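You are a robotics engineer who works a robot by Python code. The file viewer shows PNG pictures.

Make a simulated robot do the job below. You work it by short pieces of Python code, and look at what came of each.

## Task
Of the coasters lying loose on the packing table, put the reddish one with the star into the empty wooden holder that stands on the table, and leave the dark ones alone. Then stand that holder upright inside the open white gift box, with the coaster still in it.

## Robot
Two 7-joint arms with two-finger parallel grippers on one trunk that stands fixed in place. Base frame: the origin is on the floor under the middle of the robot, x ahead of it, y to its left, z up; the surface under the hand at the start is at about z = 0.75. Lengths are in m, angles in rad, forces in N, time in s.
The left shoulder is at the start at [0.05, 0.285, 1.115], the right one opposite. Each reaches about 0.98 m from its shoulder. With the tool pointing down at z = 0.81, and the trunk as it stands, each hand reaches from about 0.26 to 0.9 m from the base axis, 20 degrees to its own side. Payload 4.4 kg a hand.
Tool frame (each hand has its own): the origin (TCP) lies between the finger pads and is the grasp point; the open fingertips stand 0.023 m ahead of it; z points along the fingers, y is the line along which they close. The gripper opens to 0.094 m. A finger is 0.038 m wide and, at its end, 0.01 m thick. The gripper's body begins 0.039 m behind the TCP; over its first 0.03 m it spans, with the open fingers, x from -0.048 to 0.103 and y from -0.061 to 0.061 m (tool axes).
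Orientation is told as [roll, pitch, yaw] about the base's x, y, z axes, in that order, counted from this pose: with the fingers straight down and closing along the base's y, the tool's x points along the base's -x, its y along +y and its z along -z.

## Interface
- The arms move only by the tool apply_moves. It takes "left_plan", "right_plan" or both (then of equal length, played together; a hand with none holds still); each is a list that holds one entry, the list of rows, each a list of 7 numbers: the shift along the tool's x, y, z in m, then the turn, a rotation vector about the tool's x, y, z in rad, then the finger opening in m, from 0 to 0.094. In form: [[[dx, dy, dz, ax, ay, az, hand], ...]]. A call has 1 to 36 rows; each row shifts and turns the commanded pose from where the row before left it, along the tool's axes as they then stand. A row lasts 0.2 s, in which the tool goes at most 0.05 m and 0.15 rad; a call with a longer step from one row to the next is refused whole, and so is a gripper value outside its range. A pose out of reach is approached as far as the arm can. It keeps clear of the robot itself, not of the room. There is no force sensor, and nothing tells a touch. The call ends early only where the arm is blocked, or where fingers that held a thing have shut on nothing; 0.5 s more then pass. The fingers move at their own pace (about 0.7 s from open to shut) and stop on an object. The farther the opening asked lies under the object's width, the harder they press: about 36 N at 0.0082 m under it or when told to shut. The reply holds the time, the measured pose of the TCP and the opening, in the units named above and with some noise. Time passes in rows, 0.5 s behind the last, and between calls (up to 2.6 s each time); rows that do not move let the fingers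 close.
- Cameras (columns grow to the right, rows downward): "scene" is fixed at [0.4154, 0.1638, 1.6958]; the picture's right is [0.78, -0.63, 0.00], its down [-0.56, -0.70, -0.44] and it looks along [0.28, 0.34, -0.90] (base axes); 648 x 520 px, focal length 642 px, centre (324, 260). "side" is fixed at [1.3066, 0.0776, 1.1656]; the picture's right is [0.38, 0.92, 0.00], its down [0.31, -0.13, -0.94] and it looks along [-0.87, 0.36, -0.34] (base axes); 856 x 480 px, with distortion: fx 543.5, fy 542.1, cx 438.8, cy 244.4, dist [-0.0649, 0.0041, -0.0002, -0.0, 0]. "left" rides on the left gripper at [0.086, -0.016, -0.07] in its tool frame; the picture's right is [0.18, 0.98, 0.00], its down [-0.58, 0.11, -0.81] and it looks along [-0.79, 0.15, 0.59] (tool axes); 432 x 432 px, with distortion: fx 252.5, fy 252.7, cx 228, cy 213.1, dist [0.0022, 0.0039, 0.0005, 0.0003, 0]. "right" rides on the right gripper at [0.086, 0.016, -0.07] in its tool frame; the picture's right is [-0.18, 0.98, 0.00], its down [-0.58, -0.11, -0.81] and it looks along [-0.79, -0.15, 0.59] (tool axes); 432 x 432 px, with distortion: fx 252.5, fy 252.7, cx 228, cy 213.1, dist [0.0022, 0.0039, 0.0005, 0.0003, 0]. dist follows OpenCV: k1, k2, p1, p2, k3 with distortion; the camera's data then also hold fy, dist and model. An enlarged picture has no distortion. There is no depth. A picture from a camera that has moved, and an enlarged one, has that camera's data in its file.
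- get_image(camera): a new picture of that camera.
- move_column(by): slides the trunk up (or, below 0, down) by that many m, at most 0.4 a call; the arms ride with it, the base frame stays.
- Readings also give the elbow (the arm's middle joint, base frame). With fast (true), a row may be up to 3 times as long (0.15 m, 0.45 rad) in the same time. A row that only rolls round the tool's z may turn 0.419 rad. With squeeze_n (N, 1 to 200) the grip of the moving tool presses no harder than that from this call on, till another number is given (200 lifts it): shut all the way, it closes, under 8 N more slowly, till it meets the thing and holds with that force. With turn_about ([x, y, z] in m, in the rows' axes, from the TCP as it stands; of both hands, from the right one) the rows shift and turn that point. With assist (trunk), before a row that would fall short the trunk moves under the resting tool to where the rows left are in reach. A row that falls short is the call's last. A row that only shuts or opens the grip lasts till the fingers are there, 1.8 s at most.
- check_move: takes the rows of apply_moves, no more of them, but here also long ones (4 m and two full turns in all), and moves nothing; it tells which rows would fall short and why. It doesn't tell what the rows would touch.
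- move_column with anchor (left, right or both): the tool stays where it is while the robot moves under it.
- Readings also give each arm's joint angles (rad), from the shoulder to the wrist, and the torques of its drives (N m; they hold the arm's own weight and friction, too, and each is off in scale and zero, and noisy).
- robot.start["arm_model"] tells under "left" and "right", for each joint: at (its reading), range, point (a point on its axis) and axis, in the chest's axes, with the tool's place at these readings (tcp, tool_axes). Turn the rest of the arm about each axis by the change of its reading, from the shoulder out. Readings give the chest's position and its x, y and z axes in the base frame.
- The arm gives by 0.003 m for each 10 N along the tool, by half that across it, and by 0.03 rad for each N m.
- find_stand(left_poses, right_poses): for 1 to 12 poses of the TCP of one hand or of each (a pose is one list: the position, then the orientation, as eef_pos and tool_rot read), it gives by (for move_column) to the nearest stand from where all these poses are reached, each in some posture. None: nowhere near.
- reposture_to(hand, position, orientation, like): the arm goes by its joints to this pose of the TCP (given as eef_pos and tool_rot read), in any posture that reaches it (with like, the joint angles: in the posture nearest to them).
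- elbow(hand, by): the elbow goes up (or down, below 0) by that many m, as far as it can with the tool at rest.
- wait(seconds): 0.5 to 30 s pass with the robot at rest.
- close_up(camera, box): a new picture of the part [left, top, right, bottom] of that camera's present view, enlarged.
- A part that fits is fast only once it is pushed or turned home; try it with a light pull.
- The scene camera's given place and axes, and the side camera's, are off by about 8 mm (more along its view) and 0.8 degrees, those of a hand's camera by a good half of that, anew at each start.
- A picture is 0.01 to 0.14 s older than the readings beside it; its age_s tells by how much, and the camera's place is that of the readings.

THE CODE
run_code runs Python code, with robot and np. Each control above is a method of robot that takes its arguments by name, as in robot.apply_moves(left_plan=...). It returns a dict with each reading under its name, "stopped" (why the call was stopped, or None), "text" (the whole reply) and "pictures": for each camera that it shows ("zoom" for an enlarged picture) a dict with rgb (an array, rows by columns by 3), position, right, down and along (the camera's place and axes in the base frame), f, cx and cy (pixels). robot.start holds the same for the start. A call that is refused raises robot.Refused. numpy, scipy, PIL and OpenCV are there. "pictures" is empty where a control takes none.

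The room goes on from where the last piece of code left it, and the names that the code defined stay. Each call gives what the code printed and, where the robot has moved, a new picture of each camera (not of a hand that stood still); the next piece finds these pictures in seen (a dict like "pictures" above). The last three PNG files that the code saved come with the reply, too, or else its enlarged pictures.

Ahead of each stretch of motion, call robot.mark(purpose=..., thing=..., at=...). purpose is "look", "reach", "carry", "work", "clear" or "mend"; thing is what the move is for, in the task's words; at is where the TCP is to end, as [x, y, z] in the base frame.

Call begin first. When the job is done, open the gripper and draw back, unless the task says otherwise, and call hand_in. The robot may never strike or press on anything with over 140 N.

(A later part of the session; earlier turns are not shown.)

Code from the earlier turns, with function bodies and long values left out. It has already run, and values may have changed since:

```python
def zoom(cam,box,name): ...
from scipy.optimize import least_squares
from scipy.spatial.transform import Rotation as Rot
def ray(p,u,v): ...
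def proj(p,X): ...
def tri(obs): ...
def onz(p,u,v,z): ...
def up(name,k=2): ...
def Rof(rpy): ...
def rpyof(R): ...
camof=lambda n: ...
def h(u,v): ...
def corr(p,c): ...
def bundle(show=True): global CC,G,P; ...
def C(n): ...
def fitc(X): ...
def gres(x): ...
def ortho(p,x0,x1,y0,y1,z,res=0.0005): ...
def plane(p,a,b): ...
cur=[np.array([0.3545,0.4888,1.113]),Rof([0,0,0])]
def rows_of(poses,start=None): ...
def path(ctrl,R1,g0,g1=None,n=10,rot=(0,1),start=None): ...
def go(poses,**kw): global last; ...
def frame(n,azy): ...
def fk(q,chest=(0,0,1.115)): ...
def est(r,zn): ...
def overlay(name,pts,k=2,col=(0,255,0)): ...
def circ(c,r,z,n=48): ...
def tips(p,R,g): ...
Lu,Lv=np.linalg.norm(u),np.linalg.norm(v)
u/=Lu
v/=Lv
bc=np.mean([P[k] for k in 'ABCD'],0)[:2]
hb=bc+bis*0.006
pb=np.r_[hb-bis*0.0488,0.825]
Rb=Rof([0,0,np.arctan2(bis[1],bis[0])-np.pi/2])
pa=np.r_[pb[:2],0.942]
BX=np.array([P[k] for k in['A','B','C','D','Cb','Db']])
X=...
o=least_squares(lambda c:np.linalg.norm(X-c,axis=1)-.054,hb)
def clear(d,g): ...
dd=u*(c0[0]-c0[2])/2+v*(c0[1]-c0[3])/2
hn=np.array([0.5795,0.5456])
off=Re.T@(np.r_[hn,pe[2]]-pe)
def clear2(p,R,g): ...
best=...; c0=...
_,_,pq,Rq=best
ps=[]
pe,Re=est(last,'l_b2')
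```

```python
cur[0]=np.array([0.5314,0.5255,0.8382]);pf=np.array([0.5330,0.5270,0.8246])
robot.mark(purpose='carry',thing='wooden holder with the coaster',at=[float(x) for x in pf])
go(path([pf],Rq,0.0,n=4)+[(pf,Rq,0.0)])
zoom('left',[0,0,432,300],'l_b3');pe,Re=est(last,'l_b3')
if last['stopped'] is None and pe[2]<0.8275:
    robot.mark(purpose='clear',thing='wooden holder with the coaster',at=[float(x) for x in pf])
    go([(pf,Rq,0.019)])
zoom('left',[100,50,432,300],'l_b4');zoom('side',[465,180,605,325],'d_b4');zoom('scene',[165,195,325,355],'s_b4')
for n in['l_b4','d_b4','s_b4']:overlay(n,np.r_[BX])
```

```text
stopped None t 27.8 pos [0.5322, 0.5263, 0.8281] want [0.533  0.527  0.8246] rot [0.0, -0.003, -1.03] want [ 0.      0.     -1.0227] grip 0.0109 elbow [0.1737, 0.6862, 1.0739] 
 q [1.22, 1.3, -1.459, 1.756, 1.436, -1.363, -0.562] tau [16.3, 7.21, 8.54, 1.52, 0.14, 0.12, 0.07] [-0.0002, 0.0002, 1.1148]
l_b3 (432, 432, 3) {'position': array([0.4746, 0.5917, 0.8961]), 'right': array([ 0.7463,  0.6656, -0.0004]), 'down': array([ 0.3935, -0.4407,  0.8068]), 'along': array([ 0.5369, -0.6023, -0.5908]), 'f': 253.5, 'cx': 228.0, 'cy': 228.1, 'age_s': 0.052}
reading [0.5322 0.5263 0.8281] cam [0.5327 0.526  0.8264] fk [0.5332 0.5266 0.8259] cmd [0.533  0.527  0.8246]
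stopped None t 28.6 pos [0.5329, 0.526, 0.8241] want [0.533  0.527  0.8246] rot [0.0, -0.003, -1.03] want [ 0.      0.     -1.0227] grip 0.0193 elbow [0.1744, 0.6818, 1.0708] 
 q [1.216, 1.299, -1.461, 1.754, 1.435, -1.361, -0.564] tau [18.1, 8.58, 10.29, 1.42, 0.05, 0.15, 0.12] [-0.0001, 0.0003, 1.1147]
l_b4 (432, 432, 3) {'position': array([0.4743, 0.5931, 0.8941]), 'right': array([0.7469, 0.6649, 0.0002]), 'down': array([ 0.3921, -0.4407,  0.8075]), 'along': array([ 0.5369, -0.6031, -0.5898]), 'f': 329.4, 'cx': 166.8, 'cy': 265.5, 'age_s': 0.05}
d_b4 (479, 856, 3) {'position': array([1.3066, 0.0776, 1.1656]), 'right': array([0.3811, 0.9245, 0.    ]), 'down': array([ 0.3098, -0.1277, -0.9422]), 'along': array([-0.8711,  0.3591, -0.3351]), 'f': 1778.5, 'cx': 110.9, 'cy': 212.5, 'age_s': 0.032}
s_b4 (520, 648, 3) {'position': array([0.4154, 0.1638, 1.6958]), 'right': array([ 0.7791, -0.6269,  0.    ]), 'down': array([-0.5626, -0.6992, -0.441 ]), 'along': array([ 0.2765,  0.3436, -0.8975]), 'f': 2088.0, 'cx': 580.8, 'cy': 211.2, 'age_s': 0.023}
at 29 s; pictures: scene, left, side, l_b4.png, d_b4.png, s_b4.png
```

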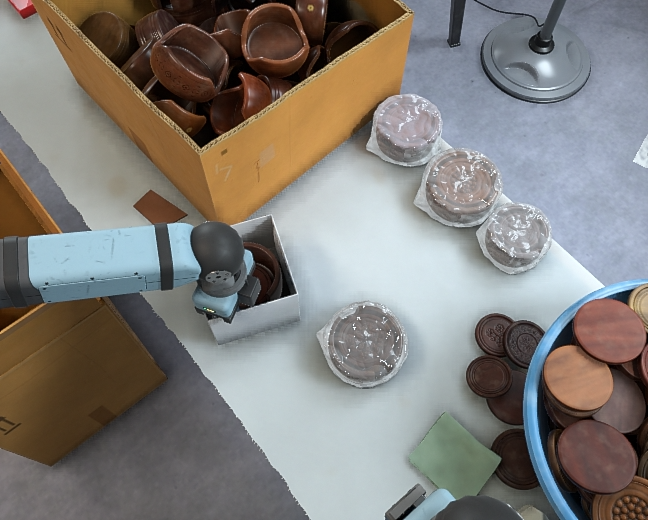

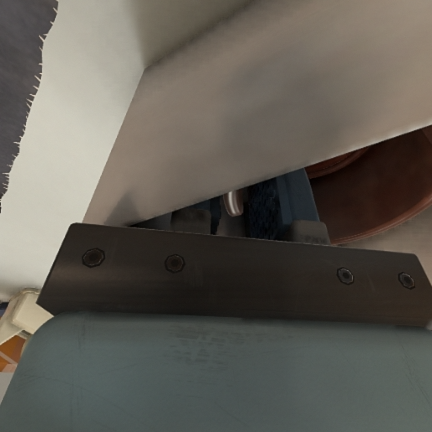

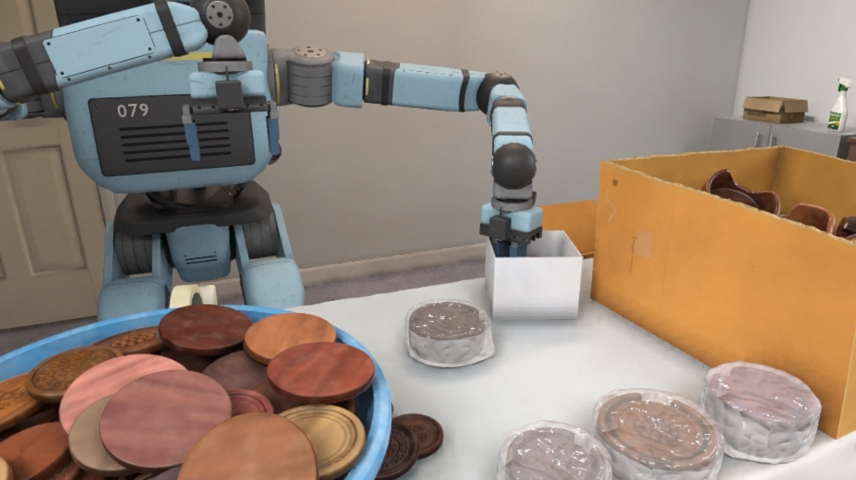

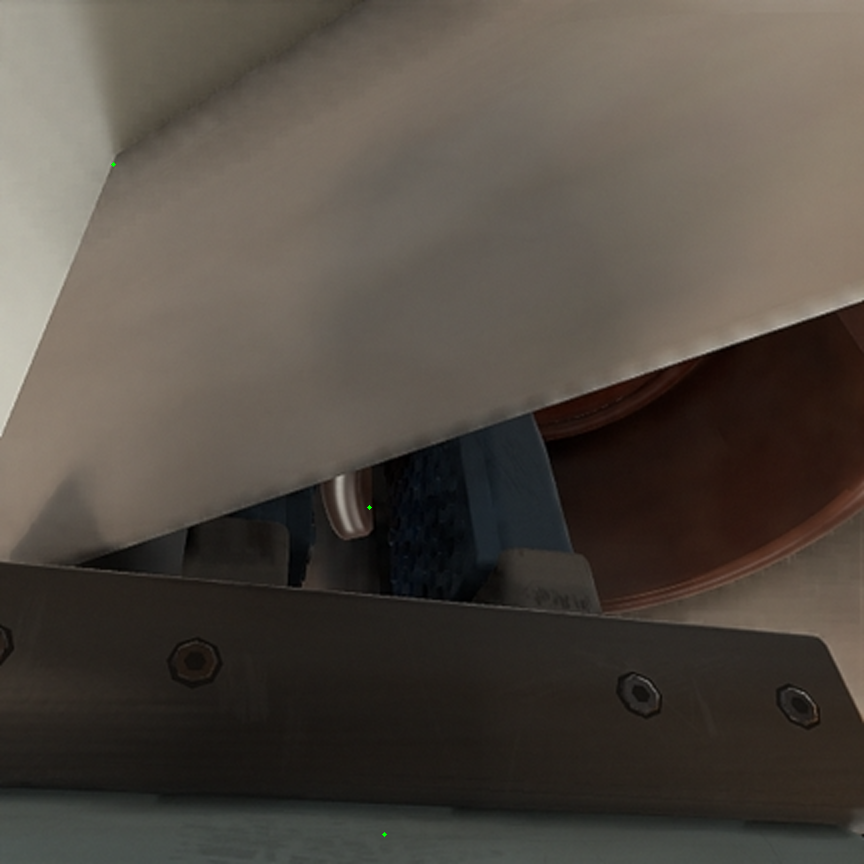

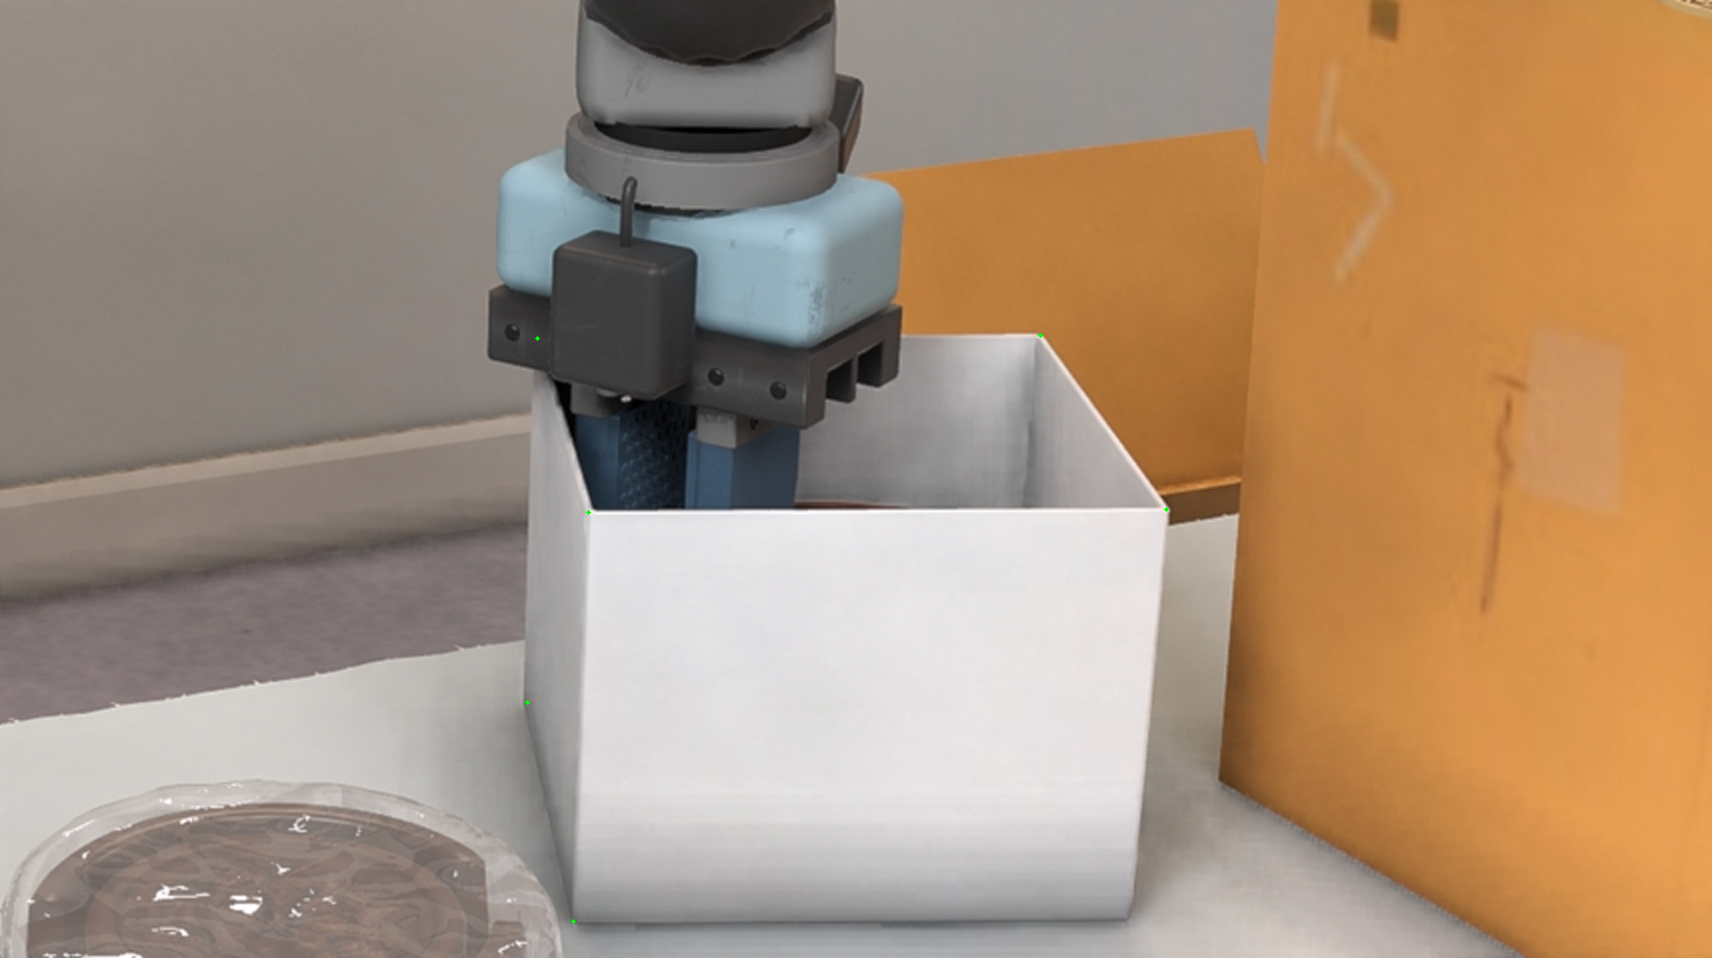

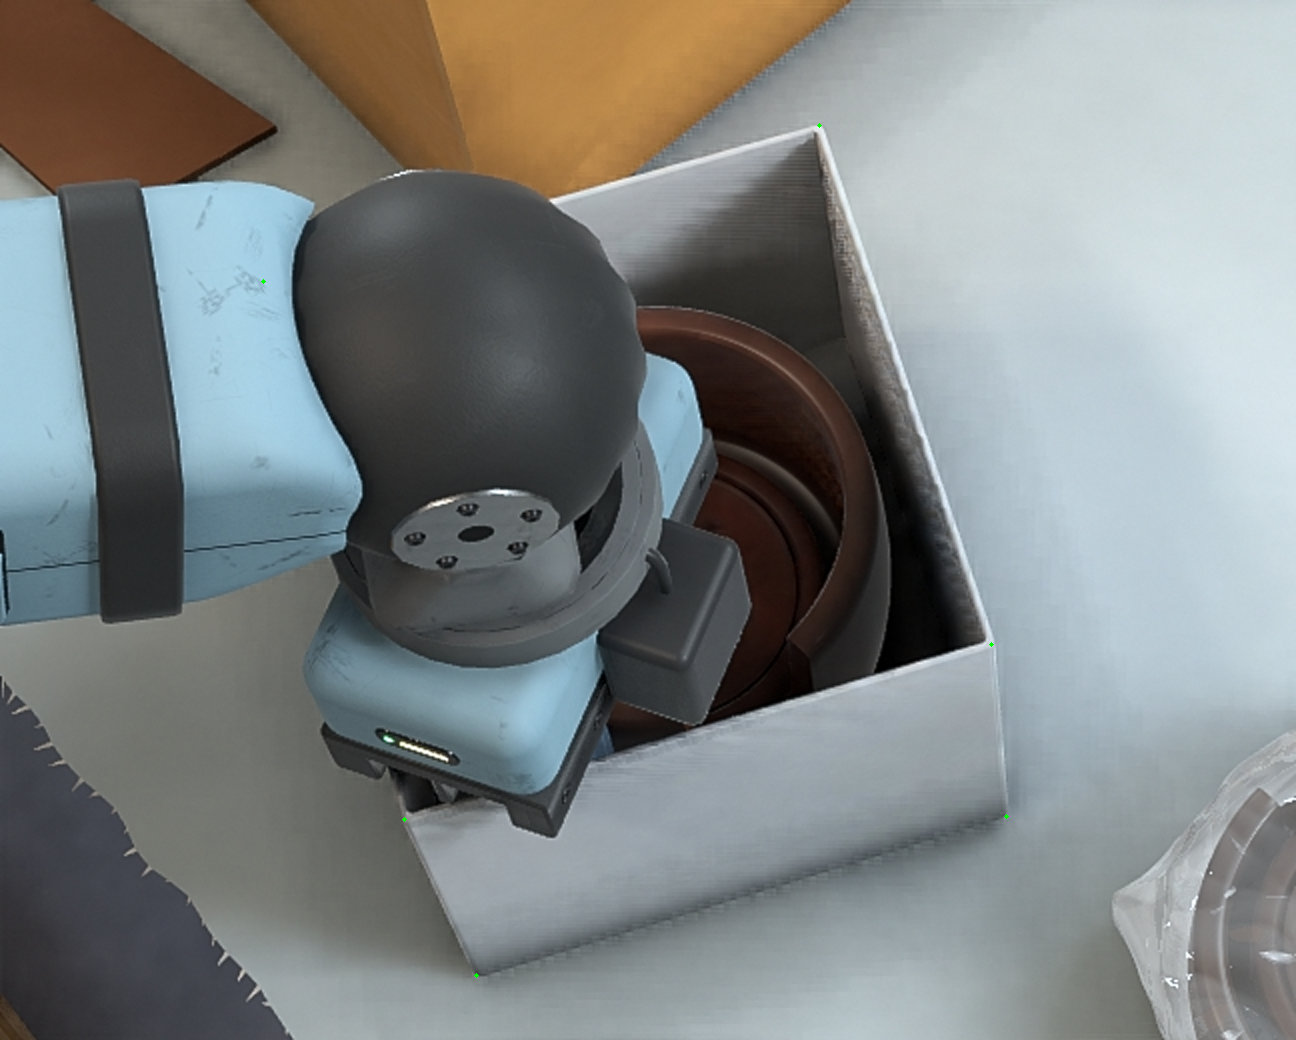

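```python
pend=np.array([0.45,0.527,1.02]);p0=cur[0].copy();ps=[]
for k in range(1,13):
    s=.5-.5*np.cos(np.pi*k/12);z=p0[2]+(pend[2]-p0[2])*s;w=np.clip((z-.90)/(pend[2]-.90),0,1)
    ps.append((np.r_[p0[:2]+np.array([.001,.001])*min(1,(z-p0[2])/.03)*(1-w)+(pend[:2]-p0[:2])*w*w,z],Rq,0.019+0.075*np.clip((z-.915)/.07,0,1)))
robot.mark(purpose='clear',thing='wooden holder in the white gift box',at=[float(x) for x in pend])
go(ps)
zoom('scene',[175,205,315,350],'s_e');zoom('scene',[430,285,560,415],'s_e2')
overlay('s_e',np.r_[BX,circ((pf+Rq@off)[:2],.054,.814)])
```

```text
stopped None t 31.4 pos [0.4506, 0.5283, 1.0198] want [0.45  0.527 1.02 ] rot [0.004, 0.006, -1.026] want [ 0.      0.     -1.0227] grip 0.0939 elbow [0.0975, 0.7041, 1.1173] 
 q [1.463, 1.504, -1.286, 2.011, 1.635, -1.735, -0.515] tau [12.88, 2.8, 9.43, 0.13, 0.16, 0.05, 0.0] [0.0001, 0.0005, 1.1145]
s_e (520, 648, 3) {'position': array([0.4154, 0.1638, 1.6958]), 'right': array([ 0.7791, -0.6269,  0.    ]), 'down': array([-0.5626, -0.6992, -0.441 ]), 'along': array([ 0.2765,  0.3436, -0.8975]), 'f': 2304.0, 'cx': 607.3, 'cy': 197.2, 'age_s': 0.048}
s_e2 (520, 648, 3) {'position': array([0.4154, 0.1638, 1.6958]), 'right': array([ 0.7791, -0.6269,  0.    ]), 'down': array([-0.5626, -0.6992, -0.441 ]), 'along': array([ 0.2765,  0.3436, -0.8975]), 'f': 2569.8, 'cx': -360.0, 'cy': -100.0, 'age_s': 0.048}
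at 31 s; pictures: scene, left, side, s_e2.png, s_e.png
```

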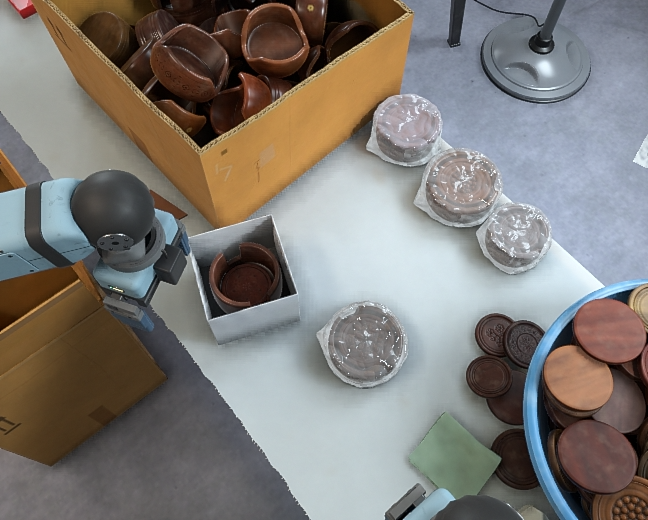

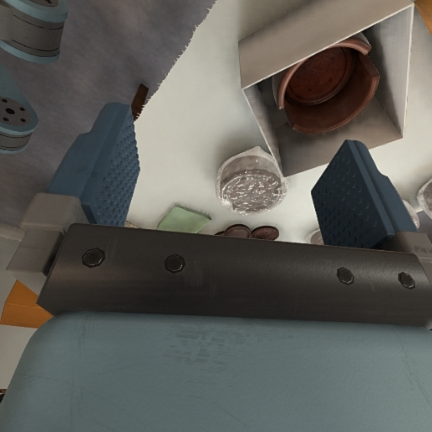

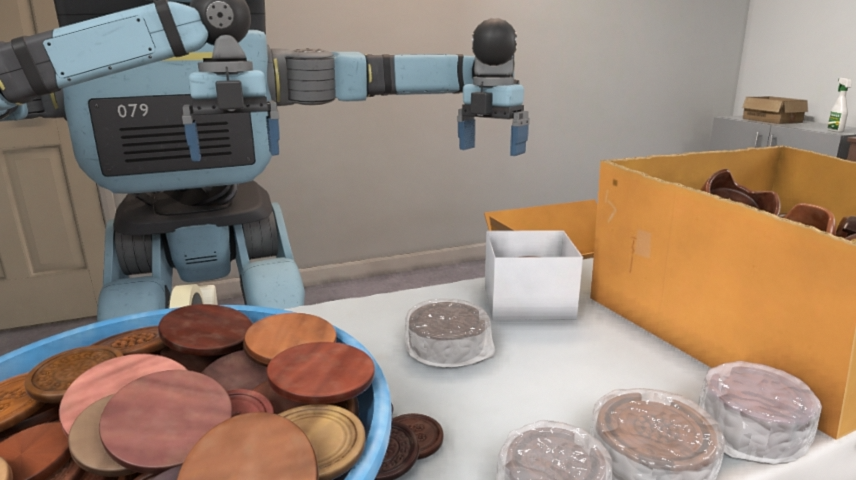

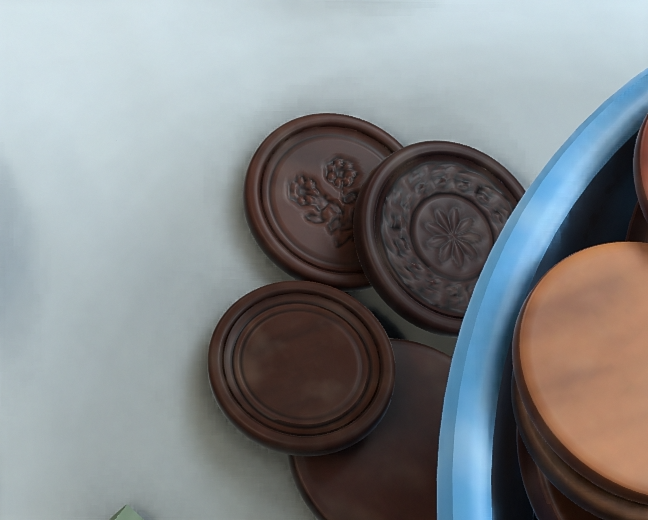

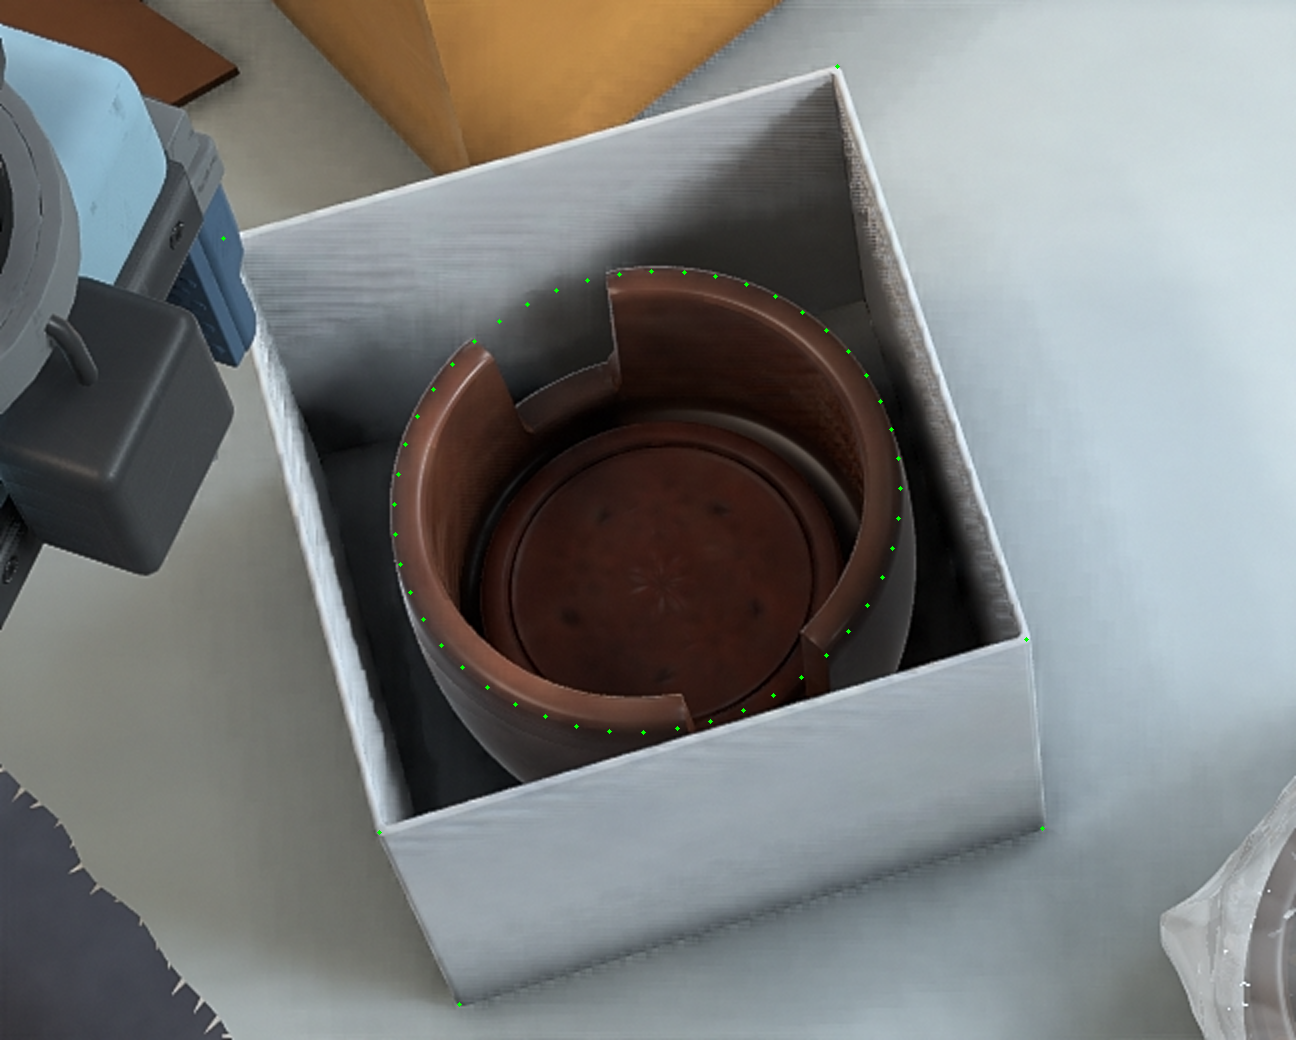

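Request:
hand_in()

```text
Handed in.
```

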